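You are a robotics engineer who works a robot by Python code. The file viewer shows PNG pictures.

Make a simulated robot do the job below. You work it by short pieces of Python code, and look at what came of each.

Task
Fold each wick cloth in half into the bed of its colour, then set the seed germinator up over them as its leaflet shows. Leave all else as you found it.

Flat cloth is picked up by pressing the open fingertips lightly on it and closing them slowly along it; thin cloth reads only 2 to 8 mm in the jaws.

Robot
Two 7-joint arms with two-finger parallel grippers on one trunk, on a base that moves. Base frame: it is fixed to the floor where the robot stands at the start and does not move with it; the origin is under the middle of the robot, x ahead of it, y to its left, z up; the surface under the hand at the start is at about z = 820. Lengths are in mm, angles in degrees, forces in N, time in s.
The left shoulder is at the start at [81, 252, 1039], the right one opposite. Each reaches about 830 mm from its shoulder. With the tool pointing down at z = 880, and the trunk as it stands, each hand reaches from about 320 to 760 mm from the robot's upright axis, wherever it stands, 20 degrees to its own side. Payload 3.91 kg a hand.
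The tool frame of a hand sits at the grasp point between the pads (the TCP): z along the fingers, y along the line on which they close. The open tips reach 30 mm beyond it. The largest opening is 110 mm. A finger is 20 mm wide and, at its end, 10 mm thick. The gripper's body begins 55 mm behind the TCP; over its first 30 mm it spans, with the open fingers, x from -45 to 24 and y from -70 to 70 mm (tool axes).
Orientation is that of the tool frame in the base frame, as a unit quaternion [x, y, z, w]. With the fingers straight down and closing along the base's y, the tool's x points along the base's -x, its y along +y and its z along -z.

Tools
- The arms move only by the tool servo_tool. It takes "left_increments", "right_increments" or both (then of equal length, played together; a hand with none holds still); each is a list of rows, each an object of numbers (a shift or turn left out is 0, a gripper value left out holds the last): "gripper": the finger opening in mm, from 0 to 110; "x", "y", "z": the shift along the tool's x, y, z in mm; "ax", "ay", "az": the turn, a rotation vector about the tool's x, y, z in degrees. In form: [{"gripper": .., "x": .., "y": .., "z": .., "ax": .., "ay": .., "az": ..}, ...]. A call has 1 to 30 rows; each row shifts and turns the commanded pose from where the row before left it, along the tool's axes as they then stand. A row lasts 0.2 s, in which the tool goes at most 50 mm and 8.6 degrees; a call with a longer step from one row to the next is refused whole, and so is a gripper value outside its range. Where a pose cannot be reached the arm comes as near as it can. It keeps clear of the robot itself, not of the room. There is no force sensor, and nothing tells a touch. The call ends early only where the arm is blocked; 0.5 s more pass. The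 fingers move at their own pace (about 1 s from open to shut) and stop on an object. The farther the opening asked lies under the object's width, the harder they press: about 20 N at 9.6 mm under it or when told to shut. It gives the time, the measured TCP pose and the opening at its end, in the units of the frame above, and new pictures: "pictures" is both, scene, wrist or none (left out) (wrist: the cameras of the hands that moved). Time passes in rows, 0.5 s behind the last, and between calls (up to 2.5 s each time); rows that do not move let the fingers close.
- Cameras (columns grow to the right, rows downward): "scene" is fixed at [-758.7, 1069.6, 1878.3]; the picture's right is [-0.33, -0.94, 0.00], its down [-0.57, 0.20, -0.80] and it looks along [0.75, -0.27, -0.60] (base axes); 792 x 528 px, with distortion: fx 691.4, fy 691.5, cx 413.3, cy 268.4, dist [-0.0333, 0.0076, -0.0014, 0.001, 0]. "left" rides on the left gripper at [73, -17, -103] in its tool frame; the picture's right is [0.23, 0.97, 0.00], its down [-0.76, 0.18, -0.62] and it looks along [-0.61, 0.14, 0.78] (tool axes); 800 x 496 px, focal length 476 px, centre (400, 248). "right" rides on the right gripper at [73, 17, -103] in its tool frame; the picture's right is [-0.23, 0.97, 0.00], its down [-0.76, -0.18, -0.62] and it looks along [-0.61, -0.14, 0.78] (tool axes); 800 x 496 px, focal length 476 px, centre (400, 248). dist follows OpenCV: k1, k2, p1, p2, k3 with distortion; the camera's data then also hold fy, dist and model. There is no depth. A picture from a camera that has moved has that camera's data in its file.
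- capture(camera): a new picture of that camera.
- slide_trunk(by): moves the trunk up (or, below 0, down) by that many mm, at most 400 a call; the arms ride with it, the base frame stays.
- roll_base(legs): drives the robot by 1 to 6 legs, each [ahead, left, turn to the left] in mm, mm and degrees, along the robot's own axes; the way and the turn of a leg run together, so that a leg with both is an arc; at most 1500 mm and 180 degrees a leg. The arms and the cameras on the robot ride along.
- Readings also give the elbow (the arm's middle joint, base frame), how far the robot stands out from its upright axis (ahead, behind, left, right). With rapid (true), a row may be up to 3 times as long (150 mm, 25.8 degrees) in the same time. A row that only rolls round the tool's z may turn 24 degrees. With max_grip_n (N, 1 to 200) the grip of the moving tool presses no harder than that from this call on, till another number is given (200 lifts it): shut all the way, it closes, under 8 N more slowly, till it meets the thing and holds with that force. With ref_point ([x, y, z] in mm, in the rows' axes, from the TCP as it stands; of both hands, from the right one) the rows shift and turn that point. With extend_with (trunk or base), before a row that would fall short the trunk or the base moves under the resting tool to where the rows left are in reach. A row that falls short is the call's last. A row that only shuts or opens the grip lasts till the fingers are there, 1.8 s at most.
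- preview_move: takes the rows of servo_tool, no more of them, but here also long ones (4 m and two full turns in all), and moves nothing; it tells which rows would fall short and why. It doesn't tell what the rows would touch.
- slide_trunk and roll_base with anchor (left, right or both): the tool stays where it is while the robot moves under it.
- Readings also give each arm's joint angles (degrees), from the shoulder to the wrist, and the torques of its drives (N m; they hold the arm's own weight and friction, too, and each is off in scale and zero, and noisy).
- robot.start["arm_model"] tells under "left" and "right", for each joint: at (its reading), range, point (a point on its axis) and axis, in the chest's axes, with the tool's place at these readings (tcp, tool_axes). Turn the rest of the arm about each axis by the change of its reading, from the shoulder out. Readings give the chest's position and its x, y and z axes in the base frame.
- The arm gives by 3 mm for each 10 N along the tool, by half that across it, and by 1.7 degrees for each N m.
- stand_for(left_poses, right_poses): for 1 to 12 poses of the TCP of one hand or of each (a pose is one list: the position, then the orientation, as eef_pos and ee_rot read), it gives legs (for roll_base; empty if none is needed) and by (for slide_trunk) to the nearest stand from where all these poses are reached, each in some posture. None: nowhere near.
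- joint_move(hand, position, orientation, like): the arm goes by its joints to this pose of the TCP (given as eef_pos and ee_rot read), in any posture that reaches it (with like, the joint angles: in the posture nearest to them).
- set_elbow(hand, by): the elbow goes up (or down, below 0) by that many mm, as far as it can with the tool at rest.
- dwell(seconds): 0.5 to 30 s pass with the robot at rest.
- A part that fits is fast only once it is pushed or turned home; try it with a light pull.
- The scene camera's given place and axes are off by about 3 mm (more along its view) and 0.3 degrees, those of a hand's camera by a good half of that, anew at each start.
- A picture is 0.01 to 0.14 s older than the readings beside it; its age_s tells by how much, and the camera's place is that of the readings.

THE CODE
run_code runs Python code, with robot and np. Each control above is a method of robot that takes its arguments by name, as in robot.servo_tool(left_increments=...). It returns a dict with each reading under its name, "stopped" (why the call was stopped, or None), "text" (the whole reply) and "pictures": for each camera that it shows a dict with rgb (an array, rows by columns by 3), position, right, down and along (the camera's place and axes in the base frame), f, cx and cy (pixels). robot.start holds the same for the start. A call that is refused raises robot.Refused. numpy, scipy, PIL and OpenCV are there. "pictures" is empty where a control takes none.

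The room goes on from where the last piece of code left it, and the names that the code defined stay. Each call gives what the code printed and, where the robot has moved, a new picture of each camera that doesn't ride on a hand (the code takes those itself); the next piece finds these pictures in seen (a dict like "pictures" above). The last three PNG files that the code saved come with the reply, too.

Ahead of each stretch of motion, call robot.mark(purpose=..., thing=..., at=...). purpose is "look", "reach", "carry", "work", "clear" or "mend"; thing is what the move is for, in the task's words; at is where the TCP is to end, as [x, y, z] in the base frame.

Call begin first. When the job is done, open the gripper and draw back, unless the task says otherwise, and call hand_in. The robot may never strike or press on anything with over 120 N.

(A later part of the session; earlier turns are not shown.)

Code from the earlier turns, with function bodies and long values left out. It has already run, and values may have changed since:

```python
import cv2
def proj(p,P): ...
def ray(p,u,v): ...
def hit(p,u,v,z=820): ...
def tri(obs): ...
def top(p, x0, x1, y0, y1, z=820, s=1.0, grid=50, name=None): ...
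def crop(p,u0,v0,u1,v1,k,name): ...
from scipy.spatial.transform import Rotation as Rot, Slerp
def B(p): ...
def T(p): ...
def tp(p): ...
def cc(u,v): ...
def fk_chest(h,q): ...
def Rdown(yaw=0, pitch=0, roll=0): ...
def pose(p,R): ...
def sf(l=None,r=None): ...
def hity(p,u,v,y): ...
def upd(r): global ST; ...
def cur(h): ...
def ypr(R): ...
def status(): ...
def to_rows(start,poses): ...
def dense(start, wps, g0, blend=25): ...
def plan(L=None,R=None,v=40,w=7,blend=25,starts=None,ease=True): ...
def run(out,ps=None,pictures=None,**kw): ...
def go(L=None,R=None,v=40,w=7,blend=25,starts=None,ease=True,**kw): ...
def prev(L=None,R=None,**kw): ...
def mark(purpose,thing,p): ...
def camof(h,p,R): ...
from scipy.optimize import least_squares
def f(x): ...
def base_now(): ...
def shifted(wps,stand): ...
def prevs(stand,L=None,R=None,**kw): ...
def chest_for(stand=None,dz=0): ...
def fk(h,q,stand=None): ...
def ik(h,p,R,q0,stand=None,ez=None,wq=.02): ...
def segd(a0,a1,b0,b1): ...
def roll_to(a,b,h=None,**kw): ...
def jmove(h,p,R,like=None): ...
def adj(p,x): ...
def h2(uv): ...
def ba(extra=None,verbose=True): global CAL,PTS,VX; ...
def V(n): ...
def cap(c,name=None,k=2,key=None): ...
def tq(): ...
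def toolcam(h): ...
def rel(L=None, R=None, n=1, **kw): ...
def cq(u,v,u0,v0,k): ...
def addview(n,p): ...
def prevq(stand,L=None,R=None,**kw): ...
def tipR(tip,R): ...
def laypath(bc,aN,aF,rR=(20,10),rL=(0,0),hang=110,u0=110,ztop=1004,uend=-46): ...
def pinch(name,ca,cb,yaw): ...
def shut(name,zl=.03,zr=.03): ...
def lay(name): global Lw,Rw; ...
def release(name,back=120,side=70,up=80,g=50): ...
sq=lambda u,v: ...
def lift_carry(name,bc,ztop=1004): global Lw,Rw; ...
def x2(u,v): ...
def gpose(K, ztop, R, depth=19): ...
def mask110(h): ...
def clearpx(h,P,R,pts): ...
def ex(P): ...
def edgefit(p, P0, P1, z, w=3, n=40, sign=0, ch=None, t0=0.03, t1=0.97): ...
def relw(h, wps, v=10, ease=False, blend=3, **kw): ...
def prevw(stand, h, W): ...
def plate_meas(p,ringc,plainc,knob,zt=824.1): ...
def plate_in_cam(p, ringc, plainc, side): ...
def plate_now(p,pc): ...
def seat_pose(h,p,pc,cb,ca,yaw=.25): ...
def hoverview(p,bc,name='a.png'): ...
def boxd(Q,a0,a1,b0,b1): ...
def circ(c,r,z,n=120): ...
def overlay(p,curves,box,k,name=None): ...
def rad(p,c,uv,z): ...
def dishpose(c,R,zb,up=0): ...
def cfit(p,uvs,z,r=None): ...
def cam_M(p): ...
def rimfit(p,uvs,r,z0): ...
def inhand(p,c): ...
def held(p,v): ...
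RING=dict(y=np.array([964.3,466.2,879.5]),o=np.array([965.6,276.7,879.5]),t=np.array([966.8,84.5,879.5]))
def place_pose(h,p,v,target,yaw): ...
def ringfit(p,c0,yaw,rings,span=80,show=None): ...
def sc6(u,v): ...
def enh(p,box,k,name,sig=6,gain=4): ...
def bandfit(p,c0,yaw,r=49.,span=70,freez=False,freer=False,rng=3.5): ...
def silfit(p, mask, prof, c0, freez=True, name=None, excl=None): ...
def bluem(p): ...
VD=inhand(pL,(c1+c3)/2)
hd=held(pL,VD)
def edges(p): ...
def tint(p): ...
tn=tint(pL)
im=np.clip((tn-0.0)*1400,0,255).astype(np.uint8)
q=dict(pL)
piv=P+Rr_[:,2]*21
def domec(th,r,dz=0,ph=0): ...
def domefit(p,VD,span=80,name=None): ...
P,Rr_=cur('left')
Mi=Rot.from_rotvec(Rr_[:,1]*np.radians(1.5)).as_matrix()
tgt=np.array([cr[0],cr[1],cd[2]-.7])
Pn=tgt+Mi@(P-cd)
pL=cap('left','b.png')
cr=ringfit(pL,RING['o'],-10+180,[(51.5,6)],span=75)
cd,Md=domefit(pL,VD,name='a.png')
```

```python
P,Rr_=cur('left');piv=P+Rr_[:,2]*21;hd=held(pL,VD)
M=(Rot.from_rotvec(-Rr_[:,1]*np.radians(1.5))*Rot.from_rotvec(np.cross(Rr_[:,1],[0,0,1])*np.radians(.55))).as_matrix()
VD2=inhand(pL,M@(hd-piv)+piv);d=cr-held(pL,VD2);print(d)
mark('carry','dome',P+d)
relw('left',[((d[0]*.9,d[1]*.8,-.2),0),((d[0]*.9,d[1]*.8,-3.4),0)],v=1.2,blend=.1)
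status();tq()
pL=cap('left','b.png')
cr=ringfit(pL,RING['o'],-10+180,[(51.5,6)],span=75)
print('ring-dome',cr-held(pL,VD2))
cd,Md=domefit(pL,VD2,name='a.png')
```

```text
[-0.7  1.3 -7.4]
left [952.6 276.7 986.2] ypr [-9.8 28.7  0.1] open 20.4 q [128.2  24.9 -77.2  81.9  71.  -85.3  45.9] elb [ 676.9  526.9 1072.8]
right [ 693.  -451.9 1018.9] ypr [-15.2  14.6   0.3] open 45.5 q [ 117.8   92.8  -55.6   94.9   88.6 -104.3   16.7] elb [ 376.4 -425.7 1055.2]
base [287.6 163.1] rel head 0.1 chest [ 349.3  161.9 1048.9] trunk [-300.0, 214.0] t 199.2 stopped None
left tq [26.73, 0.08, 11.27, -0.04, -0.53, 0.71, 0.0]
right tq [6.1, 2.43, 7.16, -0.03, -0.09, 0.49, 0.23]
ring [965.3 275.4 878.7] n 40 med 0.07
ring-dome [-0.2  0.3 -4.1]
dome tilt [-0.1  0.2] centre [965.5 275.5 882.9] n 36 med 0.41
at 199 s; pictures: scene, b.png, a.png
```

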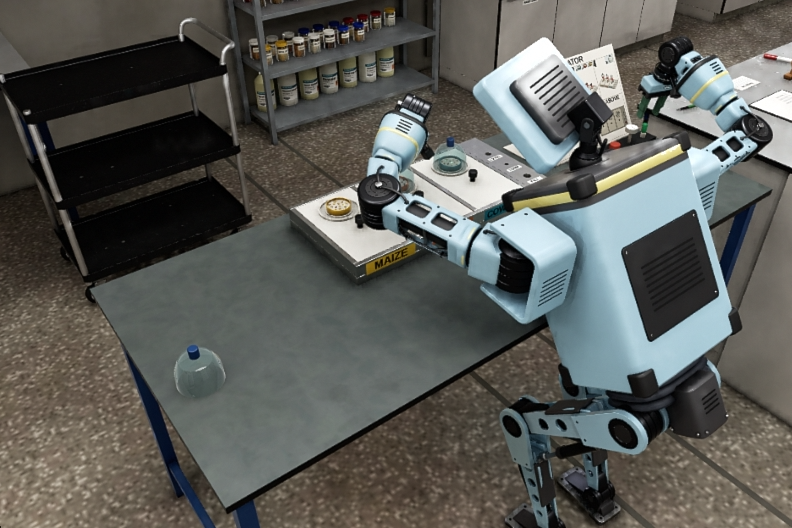

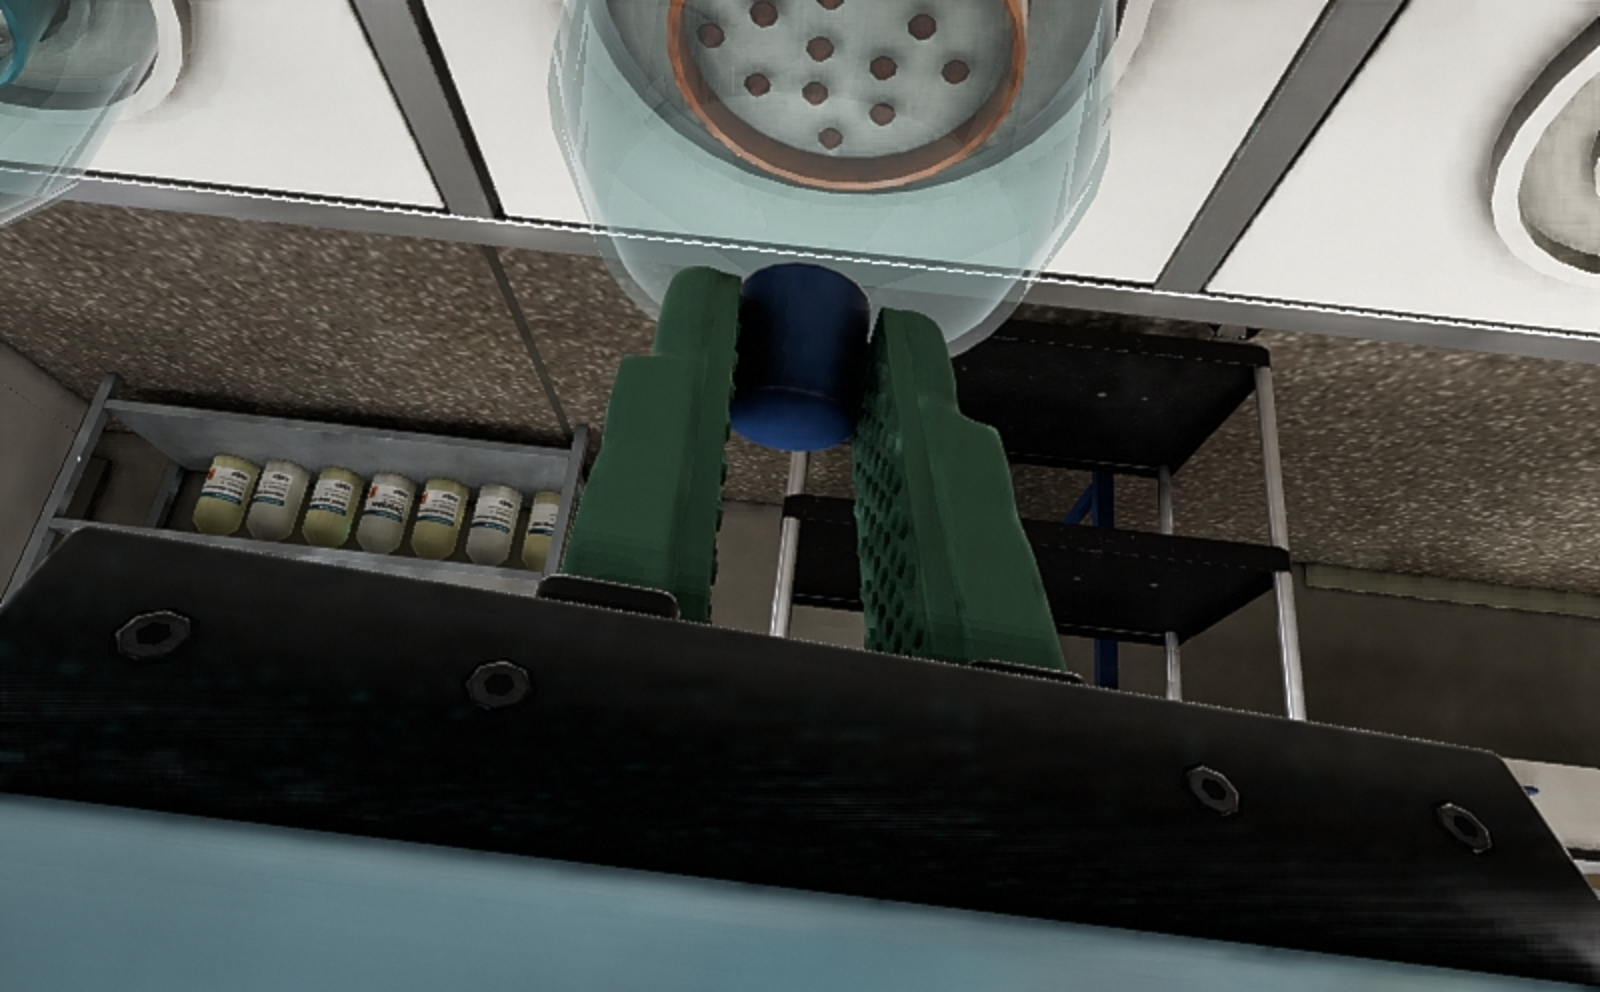

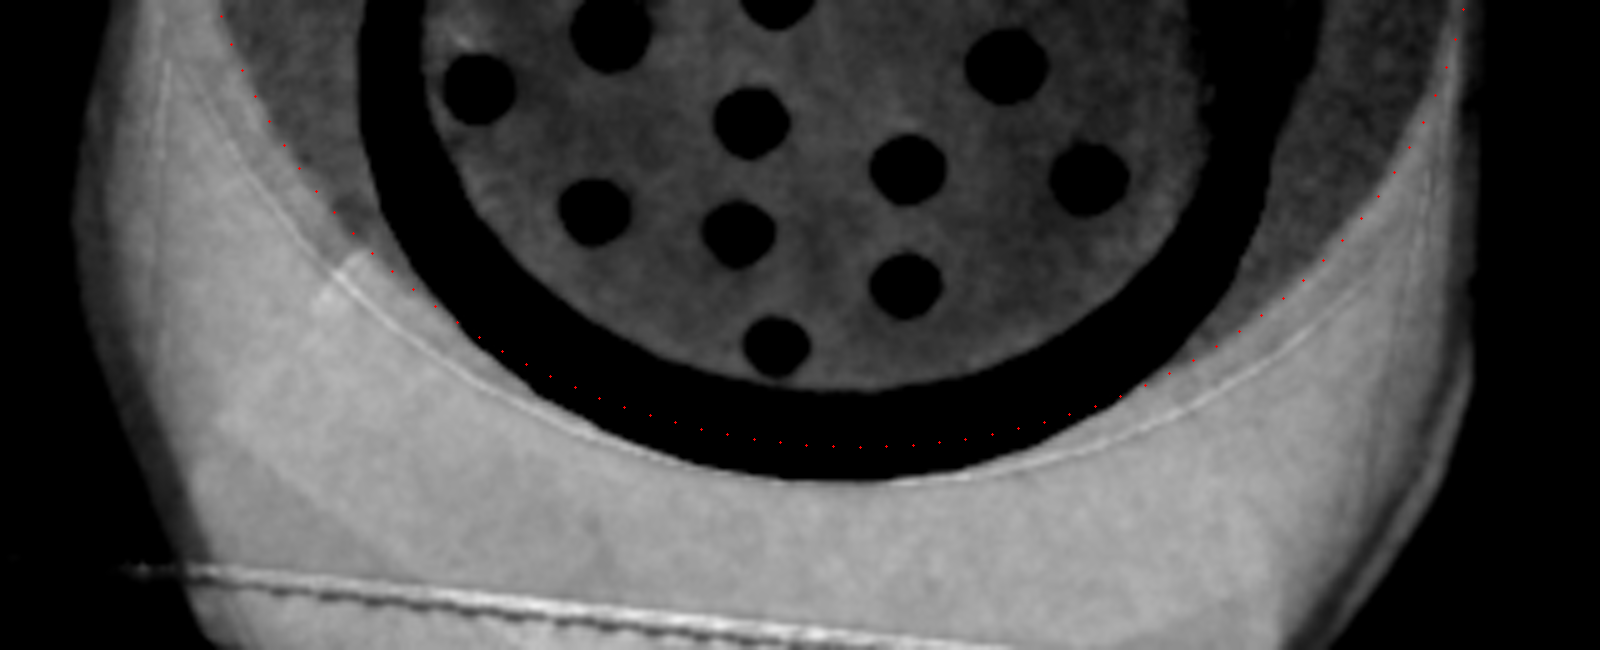

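```python
relw('left',[((0,0,-4.9),0)],v=2.5,blend=.1)
status();tq()
pL=cap('left','b.png')
cr=ringfit(pL,RING['o'],-10+180,[(51.5,6)],span=75)
print('ring-dome',cr-held(pL,VD2))
```

```text
left [951.9 278.1 983.2] ypr [-9.8 29.  -0.1] open 20.4 q [127.8  25.1 -77.1  82.2  70.7 -85.   46. ] elb [ 676.5  529.5 1066.9]
right [ 692.7 -451.9 1019.1] ypr [-15.2  14.8   0.3] open 45.5 q [ 117.8   92.8  -55.6   94.9   88.6 -104.3   16.7] elb [ 376.4 -425.7 1055.2]
base [287.6 163.1] rel head 0.1 chest [ 349.   161.9 1048.9] trunk [-300.0, 214.0] t 199.8 stopped None
left tq [23.26, 0.01, 9.43, 0.55, -0.12, 0.33, 0.03]
right tq [6.07, 2.69, 6.98, -0.03, -0.06, 0.51, 0.23]
ring [965.7 276.3 878.9] n 41 med 0.09
ring-dome [-0.5  0.3 -1.1]
at 200 s; pictures: scene, b.png
```

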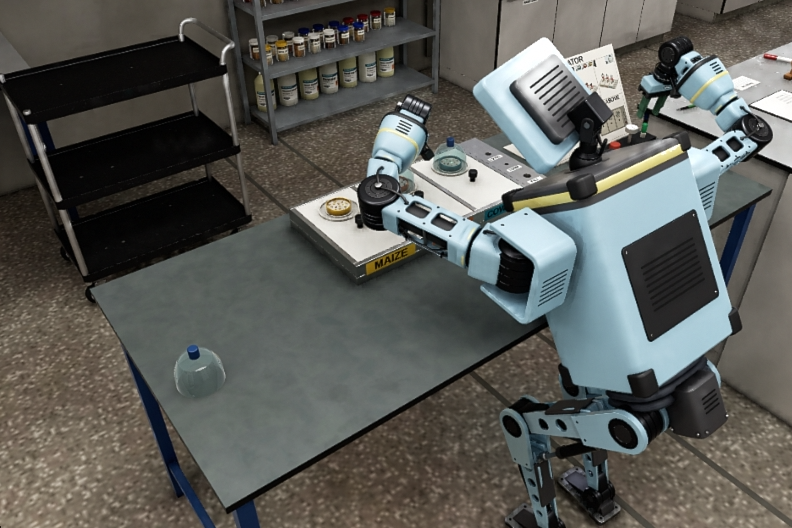

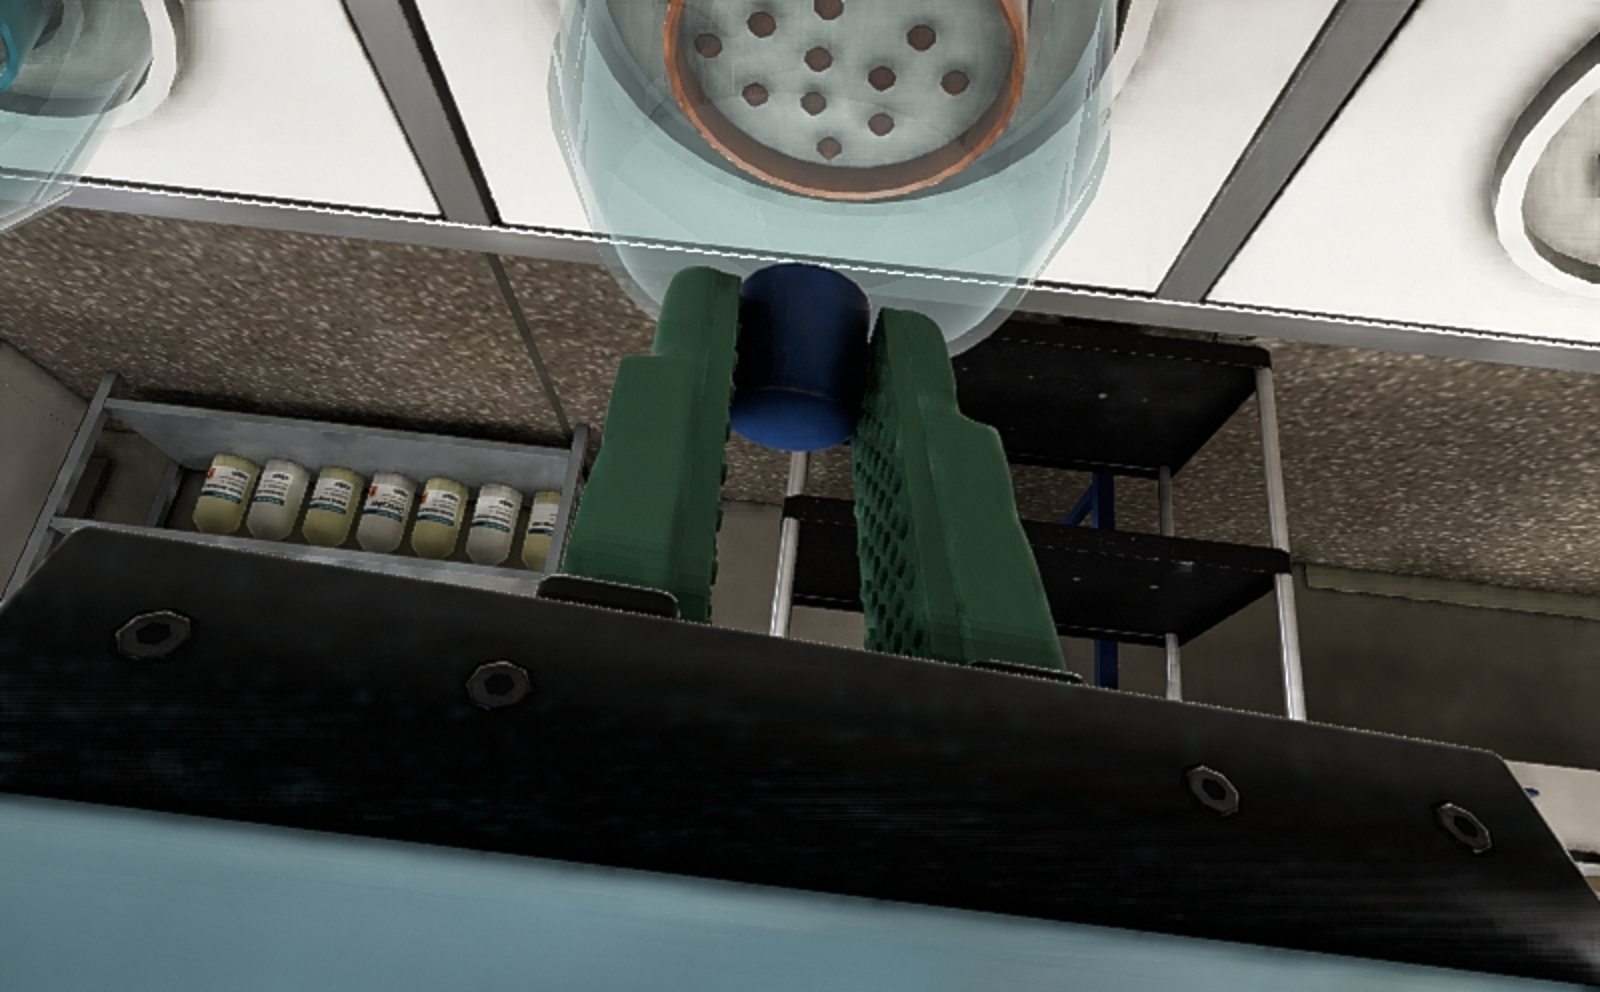

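```python
mark('clear','dome',cur('left')[0]+[0,0,28])
run(dict(left_increments=[dict(gripper=40)]))
status()
pL=cap('left','b.png');DO=pL
cr=ringfit(pL,RING['o'],-10+180,[(51.5,6)],span=75)
K=silfit(pL,bluem(pL),[(9.5,0),(10.6,-.5),(11,-1.5),(11,-21.5)],[965,276,970.5],name='c.png')
print(K-cr)
q=dict(pL);q['rgb']=np.dstack([np.clip(tint(pL)*1400,0,255).astype(np.uint8)]*3)
overlay(q,[(circ(cr,48,cr[2]),(255,0,0))],(260,0,580,130),5,'a.png')
```

```text
left [952.5 277.4 981. ] ypr [-9.7 28.6  0.3] open 40.4 q [127.8  24.9 -77.3  81.9  70.8 -85.2  45.9] elb [ 677.1  527.3 1068. ]
right [ 692.8 -451.9 1018.9] ypr [-15.2  14.7   0.3] open 45.5 q [ 117.8   92.8  -55.6   94.9   88.6 -104.3   16.7] elb [ 376.4 -425.7 1055.2]
base [287.6 163.1] rel head 0.1 chest [ 349.2  161.8 1048.9] trunk [-300.0, 214.0] t 200.6 stopped None
ring [965.1 277.  878.8] n 41 med 0.07
sil [966.7 276.4 970.2] med px 0.7
[ 1.7 -0.6 91.4]
at 201 s; pictures: scene, b.png, c.png, a.png
```

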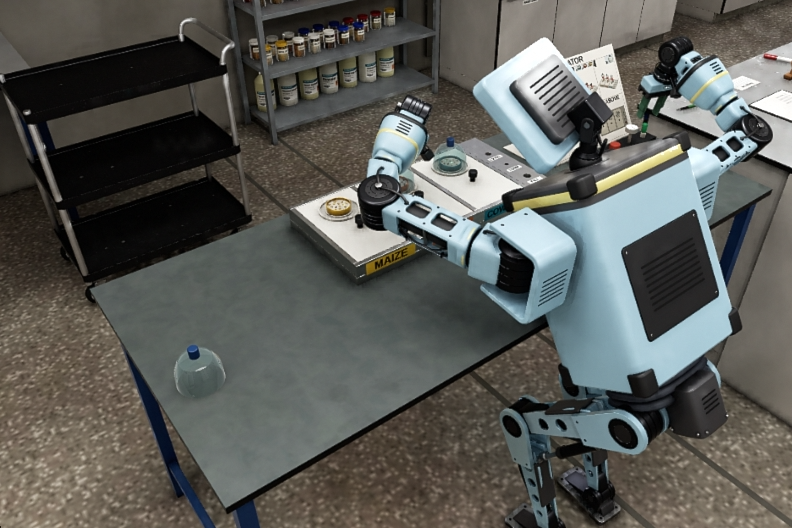

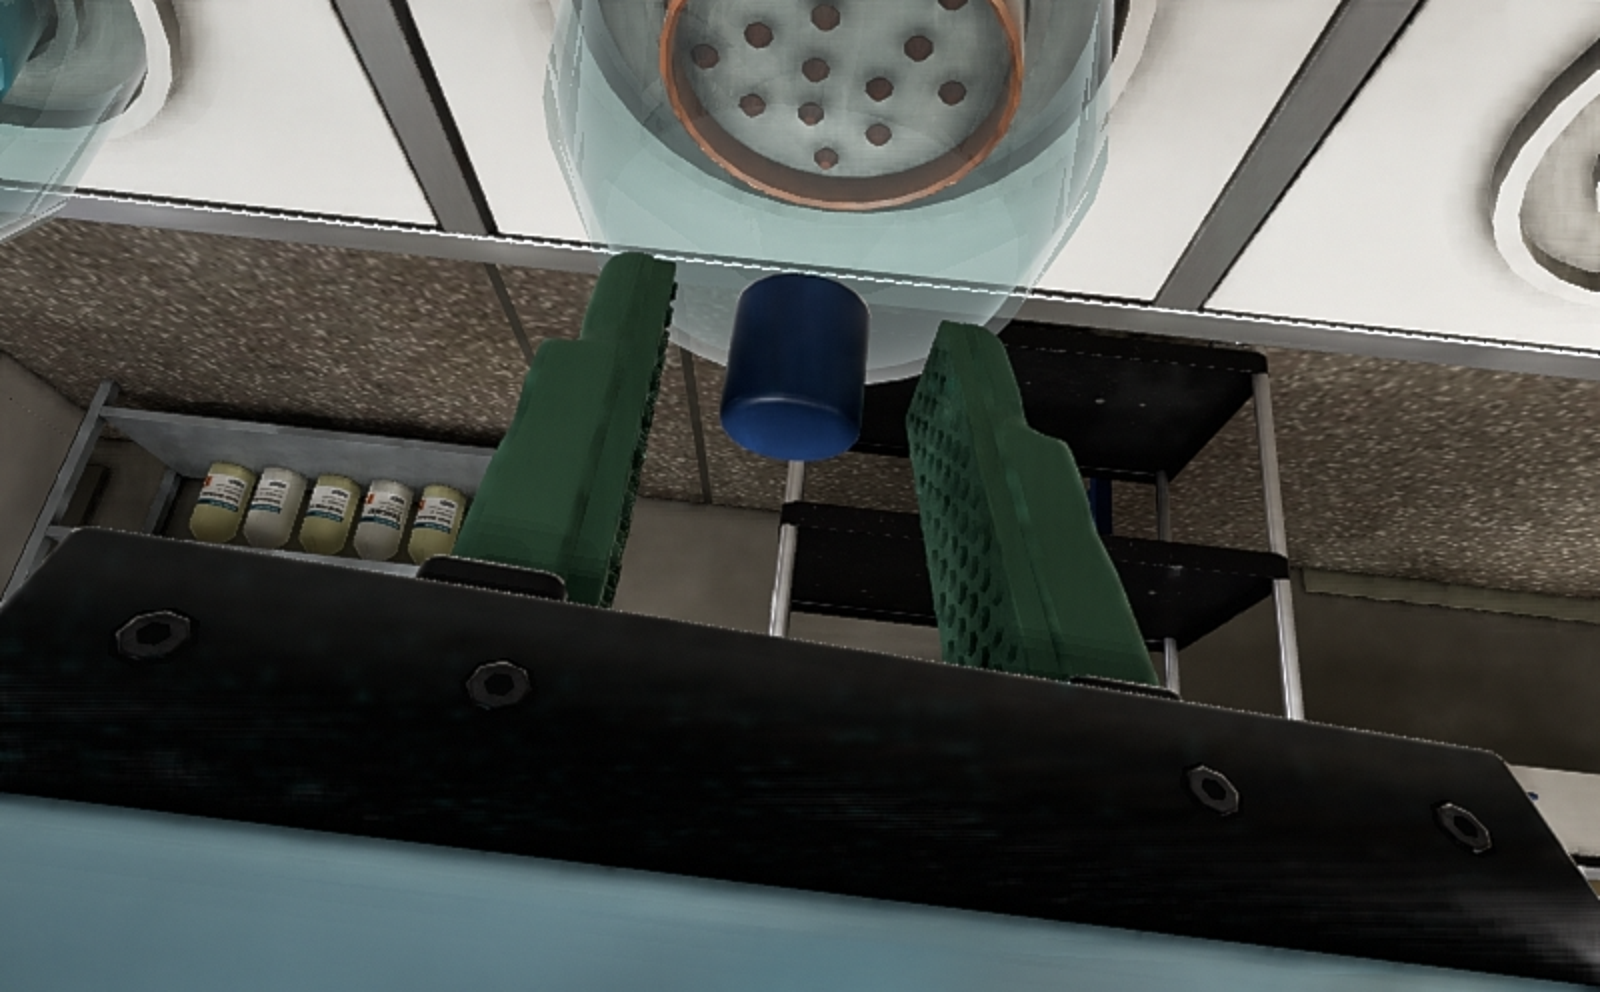

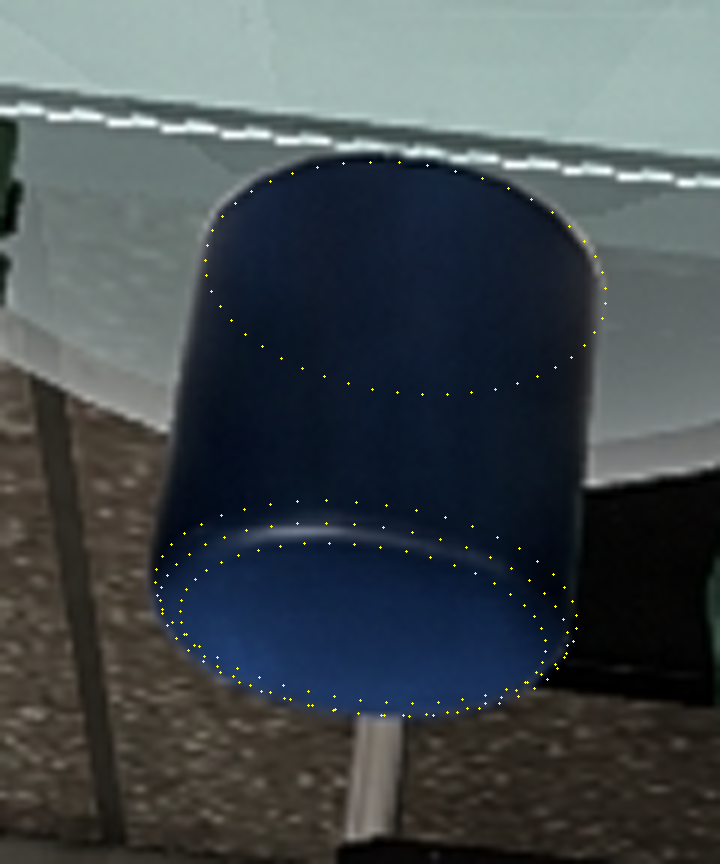

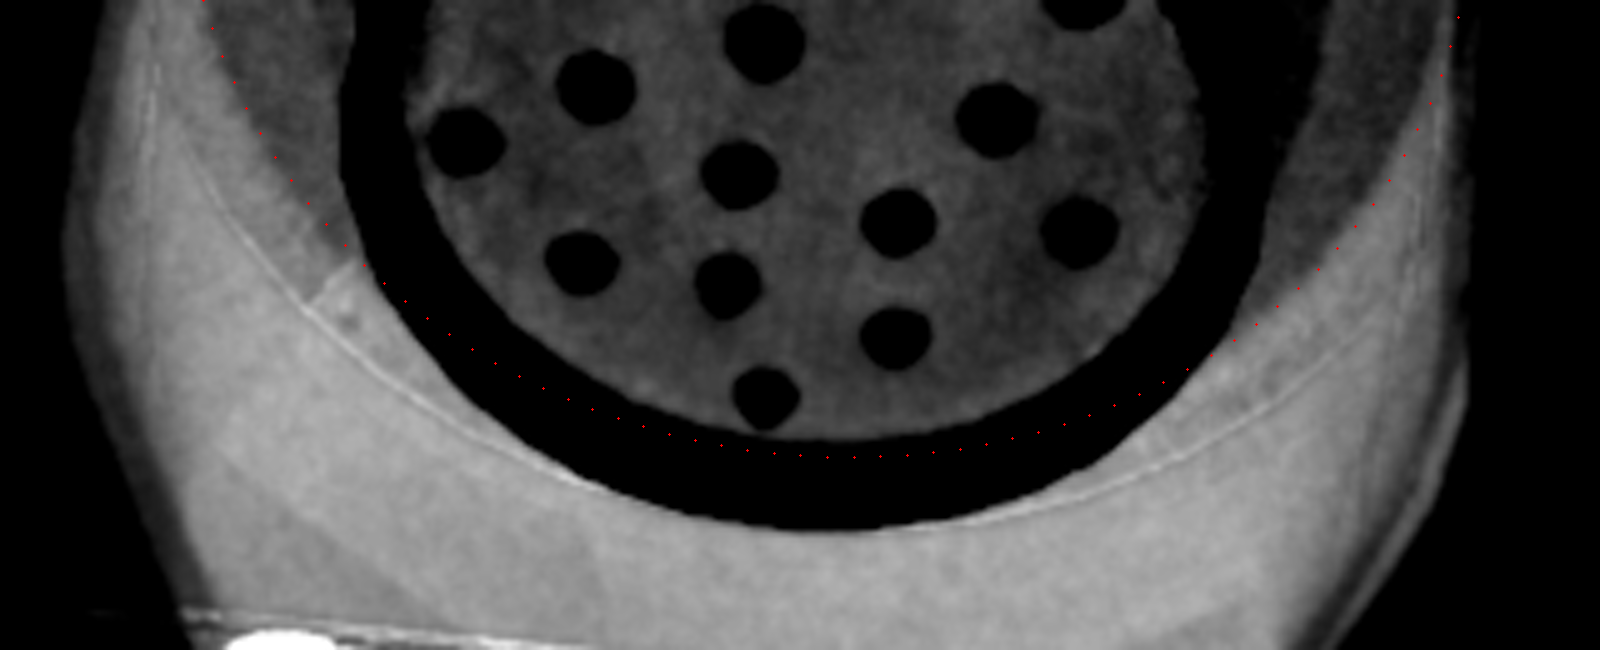

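```python
pl,Rl=cur('left')
RD3=Rdown(45,30);K3=np.array([665.5,1000.])
hv=gpose(K3,911.5,RD3,13)+[0,0,27]-RD3[:,2]*10;print(hv)
WL=[(pl+[-2,1,24],Rl,40),(pl+[-20,35,50],Rl,44),(np.array([830,680,1005.]),Rdown(20,30),46),(hv+[12,-30,25],RD3,46),(hv,RD3,46)]
t=prevq((*base_now()[0],base_now()[1]),L=WL);print(t)
if 'every row' in t:
    mark('reach','dome',hv)
    go(L=WL);status()
    pL=cap('left','a.png')
    KP=[(9.5,0),(10.6,-.5),(11,-1.5),(11,-21.5)]
    K=silfit(pL,bluem(pL),KP,[*K3,911.5],name='b.png');K_=silfit(pL,bluem(pL),KP,[*K3,912],False)
```

```text
[653.8 988.3 960.1]
22 rows: every row is in reach
left [656.2 990.1 958.3] ypr [44.5 29.6  0.1] open 45.5 q [120.2  97.8 -70.3  67.9  77.1 -76.2  13.8] elb [ 348.8  747.5 1045.4]
right [ 692.9 -452.  1018.9] ypr [-15.2  14.7   0.3] open 45.5 q [ 118.1   92.7  -55.2   94.8   88.6 -104.8   16.6] elb [ 377.8 -427.1 1052.7]
base [287.6 163.1] rel head 0.1 chest [ 350.   162.  1047.8] trunk [-300.0, 214.0] t 205.5 stopped None
sil [ 670.9 1004.9  906.5] med px 0.43
sil [ 667.8 1000.3  912. ] med px 1.44
at 205 s; pictures: scene, a.png, b.png
```

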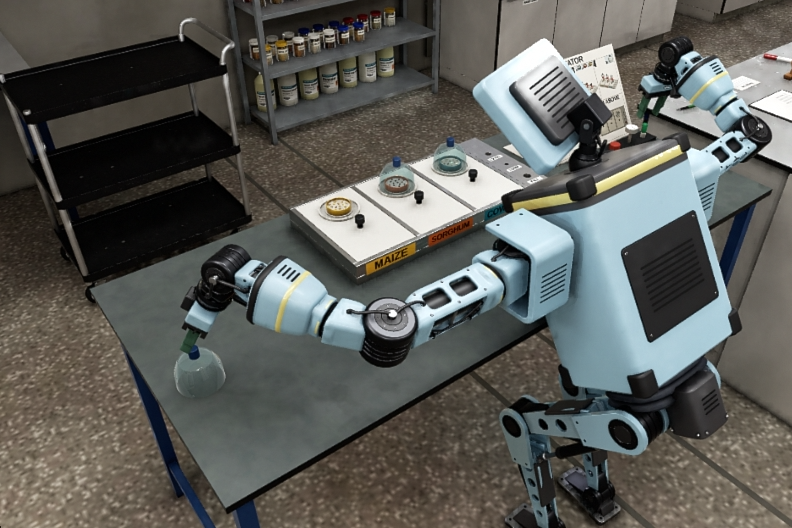

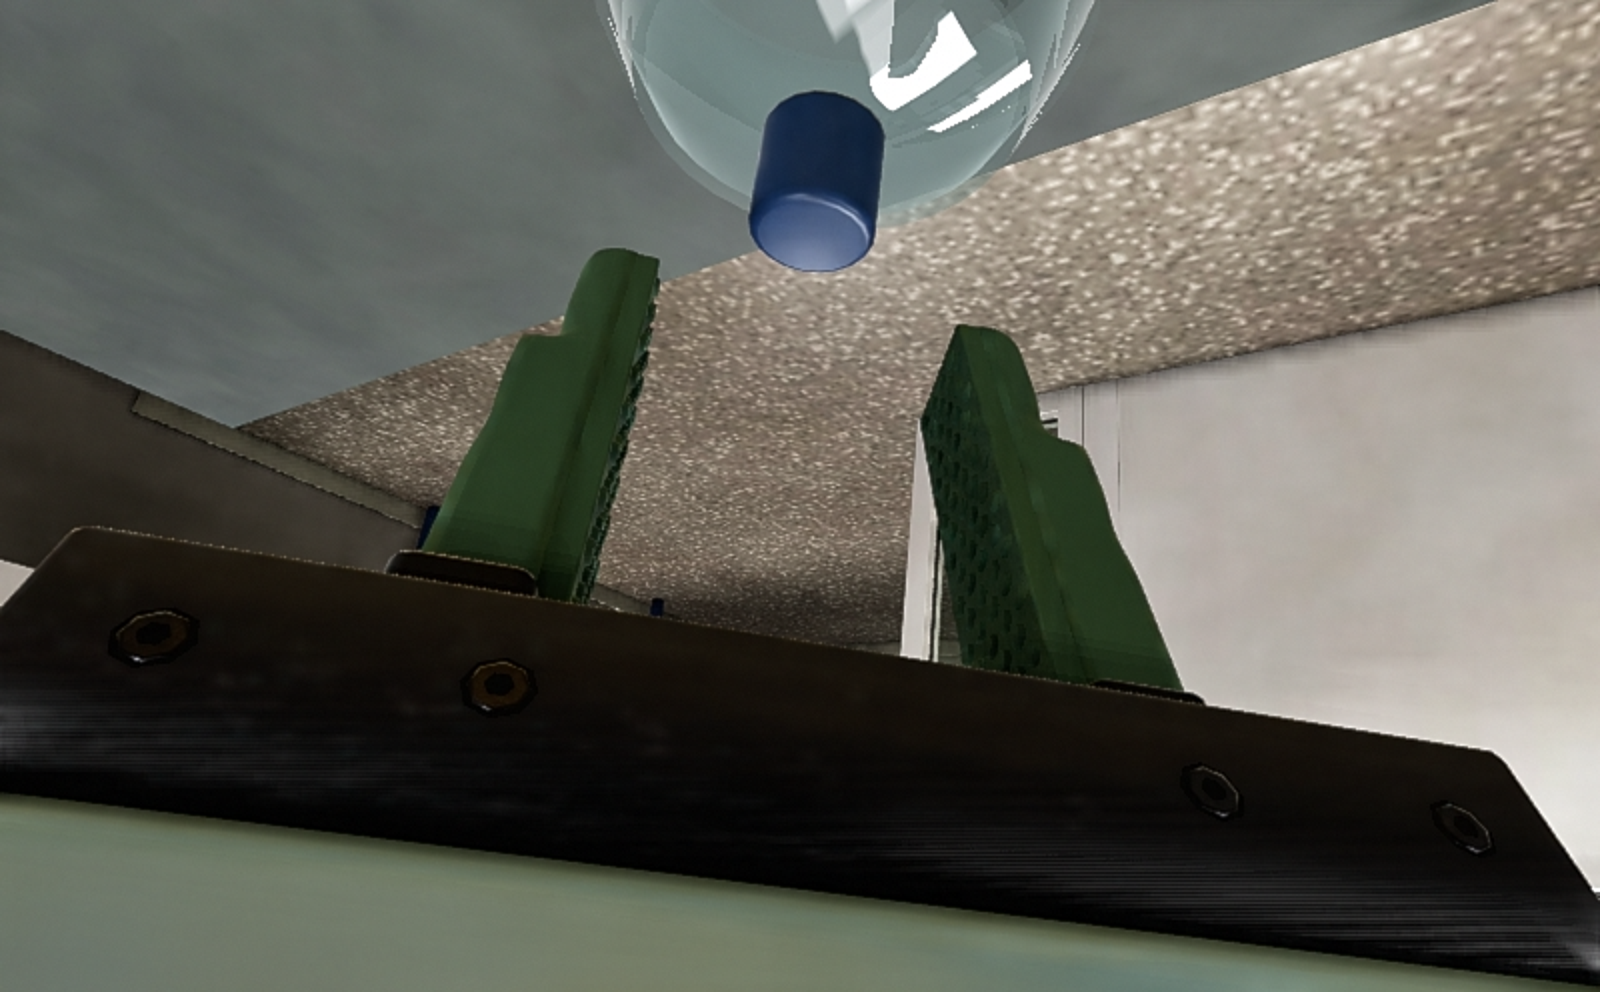

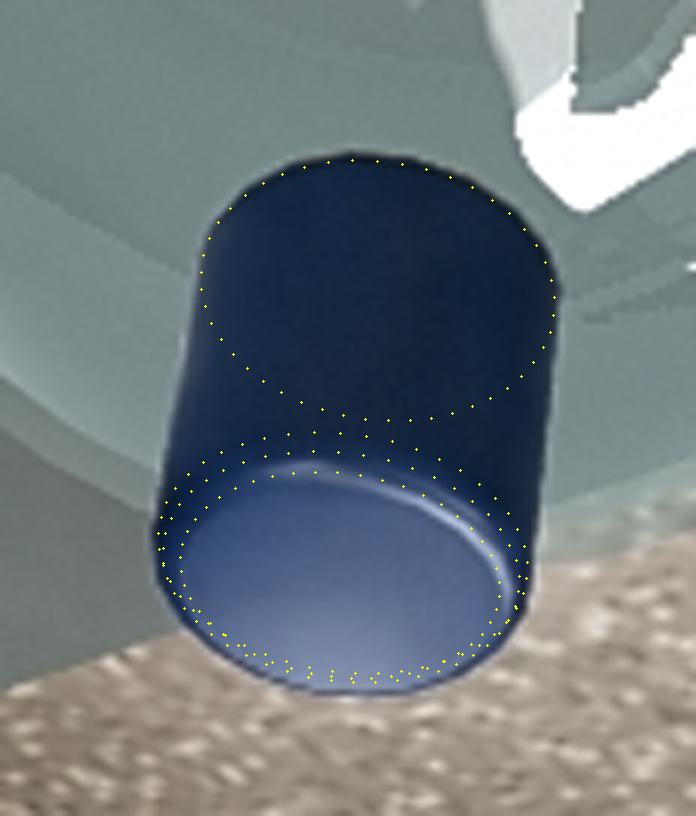

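```python
r_,g_,b_=[pL['rgb'][...,i].astype(float) for i in range(3)]
m=cv2.morphologyEx(((b_>g_*1.08+2)&(b_>r_*1.08+2)).astype(np.uint8),cv2.MORPH_CLOSE,np.ones((5,5)))>0
K=silfit(pL,m,KP,[*K3,911.5],name='c.png');K_=silfit(pL,m,KP,[*K3,911.5],False)
K=np.array([K_[0]-.3,K_[1]-.3,911.3])
g=gpose(K,K[2],RD3,13);print(g)
if np.linalg.norm(K[:2]-[668,1000.7])<2.5:
    mark('reach','dome',g)
    go(L=[(g+[0,0,14],RD3,42),(g,RD3,36)],v=14,blend=3)
    run(dict(left_increments=[dict(gripper=8)]))
    status()
    pL=cap('left','a.png');D3b=pL
    q=enh(pL,(270,0,580,220),5,None,gain=8)
    c1=bandfit(pL,[K[0]+1,K[1]+1,820.5],45,freez=True);c3=bandfit(pL,[K[0]+1,K[1]+1,820.5],45)
    overlay(q,[(circ(c3,50,820.5),(255,0,255)),(circ(c3,48,820.5),(0,255,0))],(270,0,580,120),5,'b.png')
```

```text
sil [ 668.5 1001.9  910.2] med px 0.21
sil [ 667.6 1000.7  911.5] med px 0.48
[659.2 992.3 924.3]
left [660.1 992.1 924.2] ypr [45.  30.1 -0.1] open 20.5 q [117.   98.9 -75.4  69.2  80.1 -68.6  16.3] elb [ 341.6  745.9 1043.6]
right [ 692.8 -451.9 1018.9] ypr [-15.2  14.7   0.3] open 45.5 q [ 118.1   92.7  -55.2   94.8   88.6 -104.8   16.6] elb [ 377.8 -427.1 1052.7]
base [287.6 163.1] rel head 0.1 chest [ 349.9  162.  1047.8] trunk [-297.0, 217.0] t 207.6 stopped None
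band [656.6 982.9 837.3] r 49.0 n 41 med 0.42
band [ 670.  1000.2  820.5] r 49.0 n 32 med 0.35
at 208 s; pictures: scene, c.png, a.png, b.png
```

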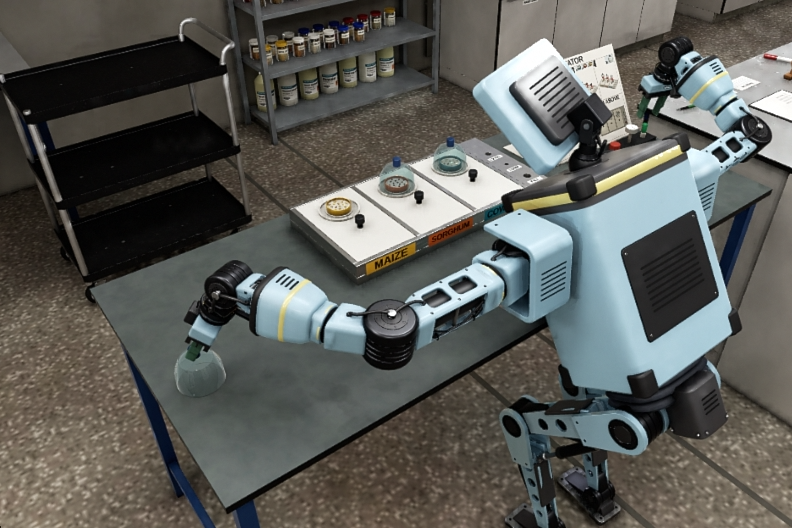

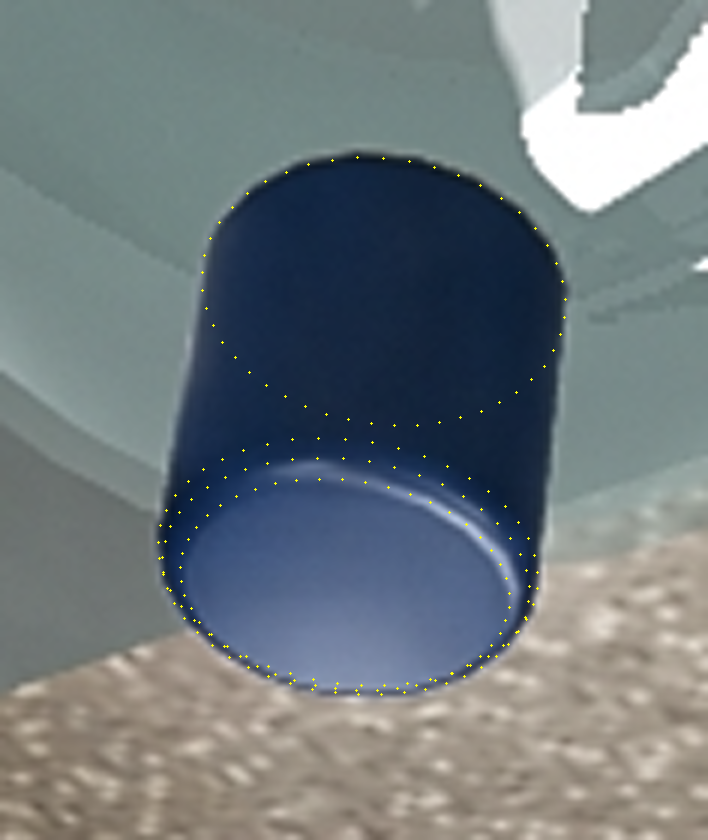

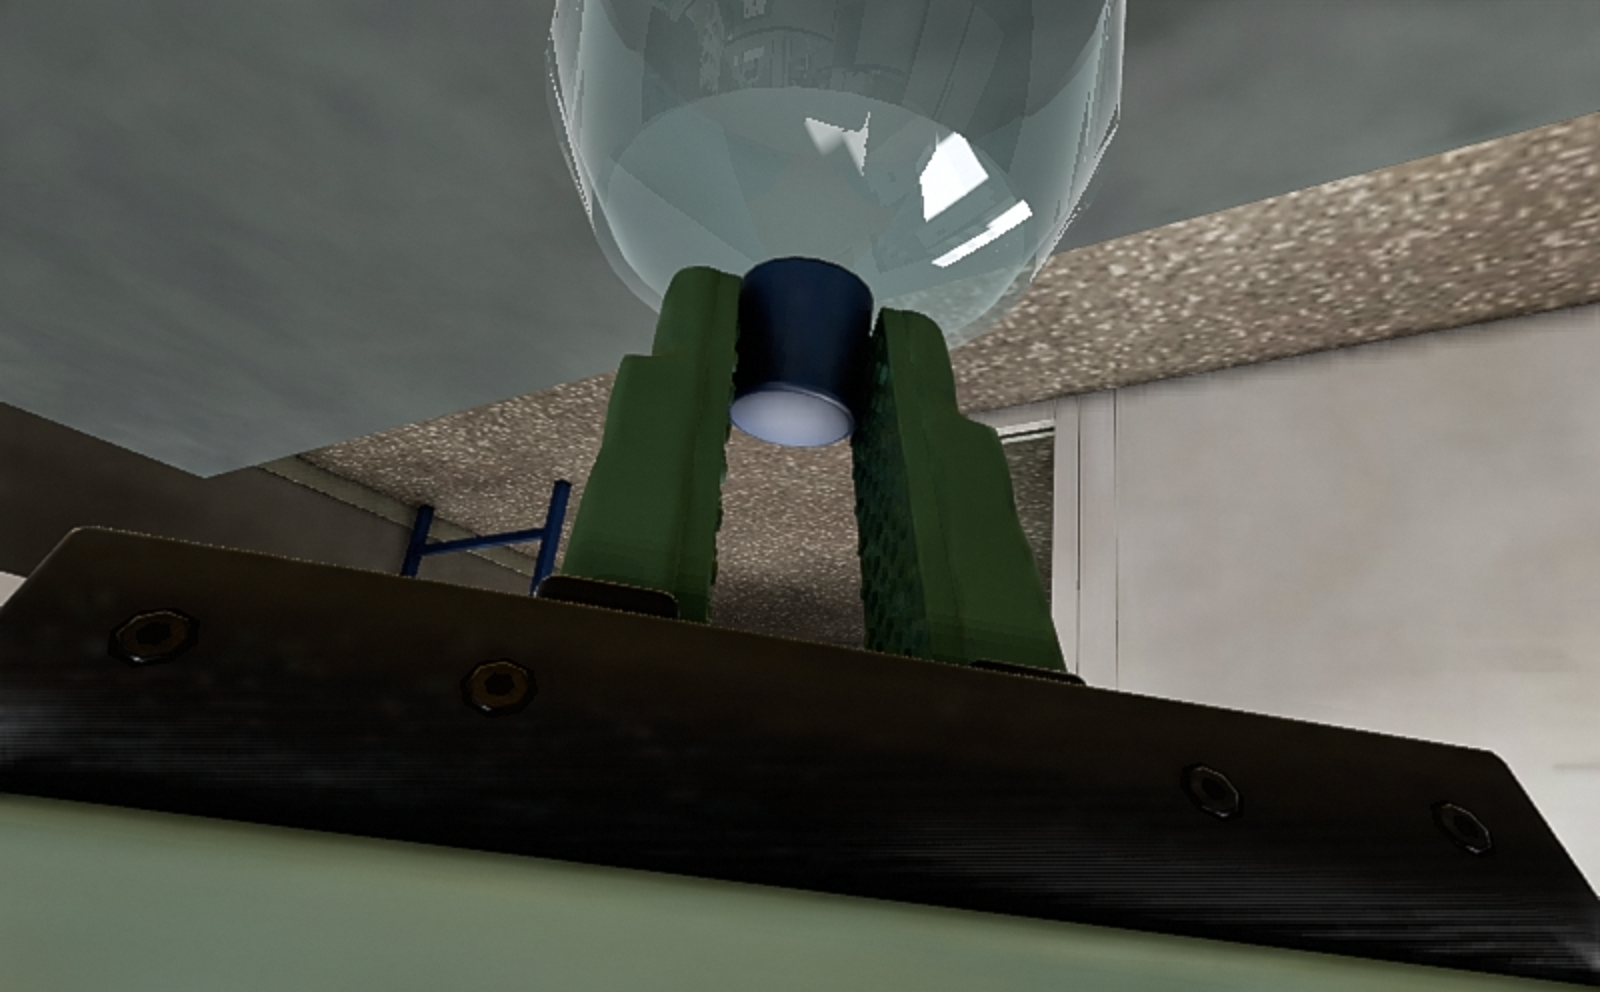

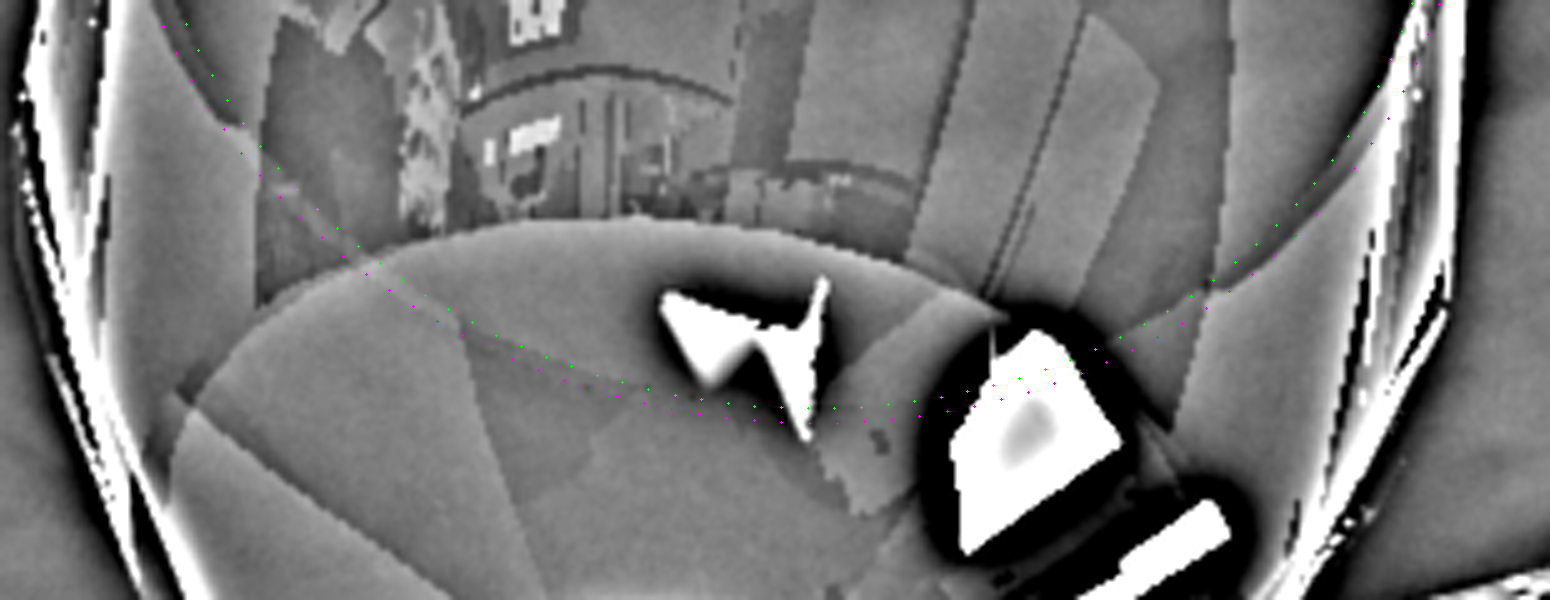

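```python
VD=np.array([8.7,-96.7,180.4]);print(held(pL,VD))
cd,Md=domefit(pL,VD)
RING['y']=np.array([964.8,467.0,879.2])
Pt,Rt=place_pose('left',pL,VD,np.array(RING['y']),3);print(Pt)
pl,Rl=cur('left')
WL=[(pl+[0,-3,45],Rl),(pl+[30,-70,112],Rdown(40,30)),(np.array([860,650,1045.]),Rdown(16,30)),(Pt+[-4,8,58],Rt),(Pt+[0,0,35],Rt),(Pt+[0,0,10.5],Rt)]
t=prevq((*base_now()[0],base_now()[1]),L=WL,v=36);print(t)
if 'every row' in t:
    mark('carry','dome',Pt)
    go(L=WL,v=36,blend=22);status()
    pL=cap('left','a.png')
    cr=ringfit(pL,RING['y'],3+180,[(51.5,6)],span=75)
    print('ring-dome',cr-held(pL,VD))
    cd,Md=domefit(pL,VD,name='b.png');print(cr-cd)
```

```text
[ 670.1 1000.   820.9]
dome tilt [-0.9  0.6] centre [668.5 999.6 820.9] n 35 med 0.64
[952.1 467.9 982.5]
21 rows: every row is in reach
left [953.6 468.8 993.8] ypr [ 3.3 30.6 -0.4] open 20.5 q [122.4  44.4 -66.4  85.9  66.9 -89.3  40. ] elb [ 624.3  628.1 1041.7]
right [ 692.9 -452.  1019. ] ypr [-15.3  14.8   0.4] open 45.5 q [ 119.7   92.6  -56.5   94.7   88.5 -105.    16.6] elb [ 376.1 -424.  1051.4]
base [287.6 163.1] rel head 0.1 chest [ 350.1  162.  1047.3] trunk [-297.0, 217.0] t 212.4 stopped None
ring [965.4 466.9 878.1] n 36 med 0.08
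ring-dome [ -2.7  -1.1 -11.5]
dome tilt [-0.1 -0.1] centre [968.  467.9 889.6] n 56 med 0.11
[ -2.6  -1.  -11.5]
at 212 s; pictures: scene, a.png, b.png
```

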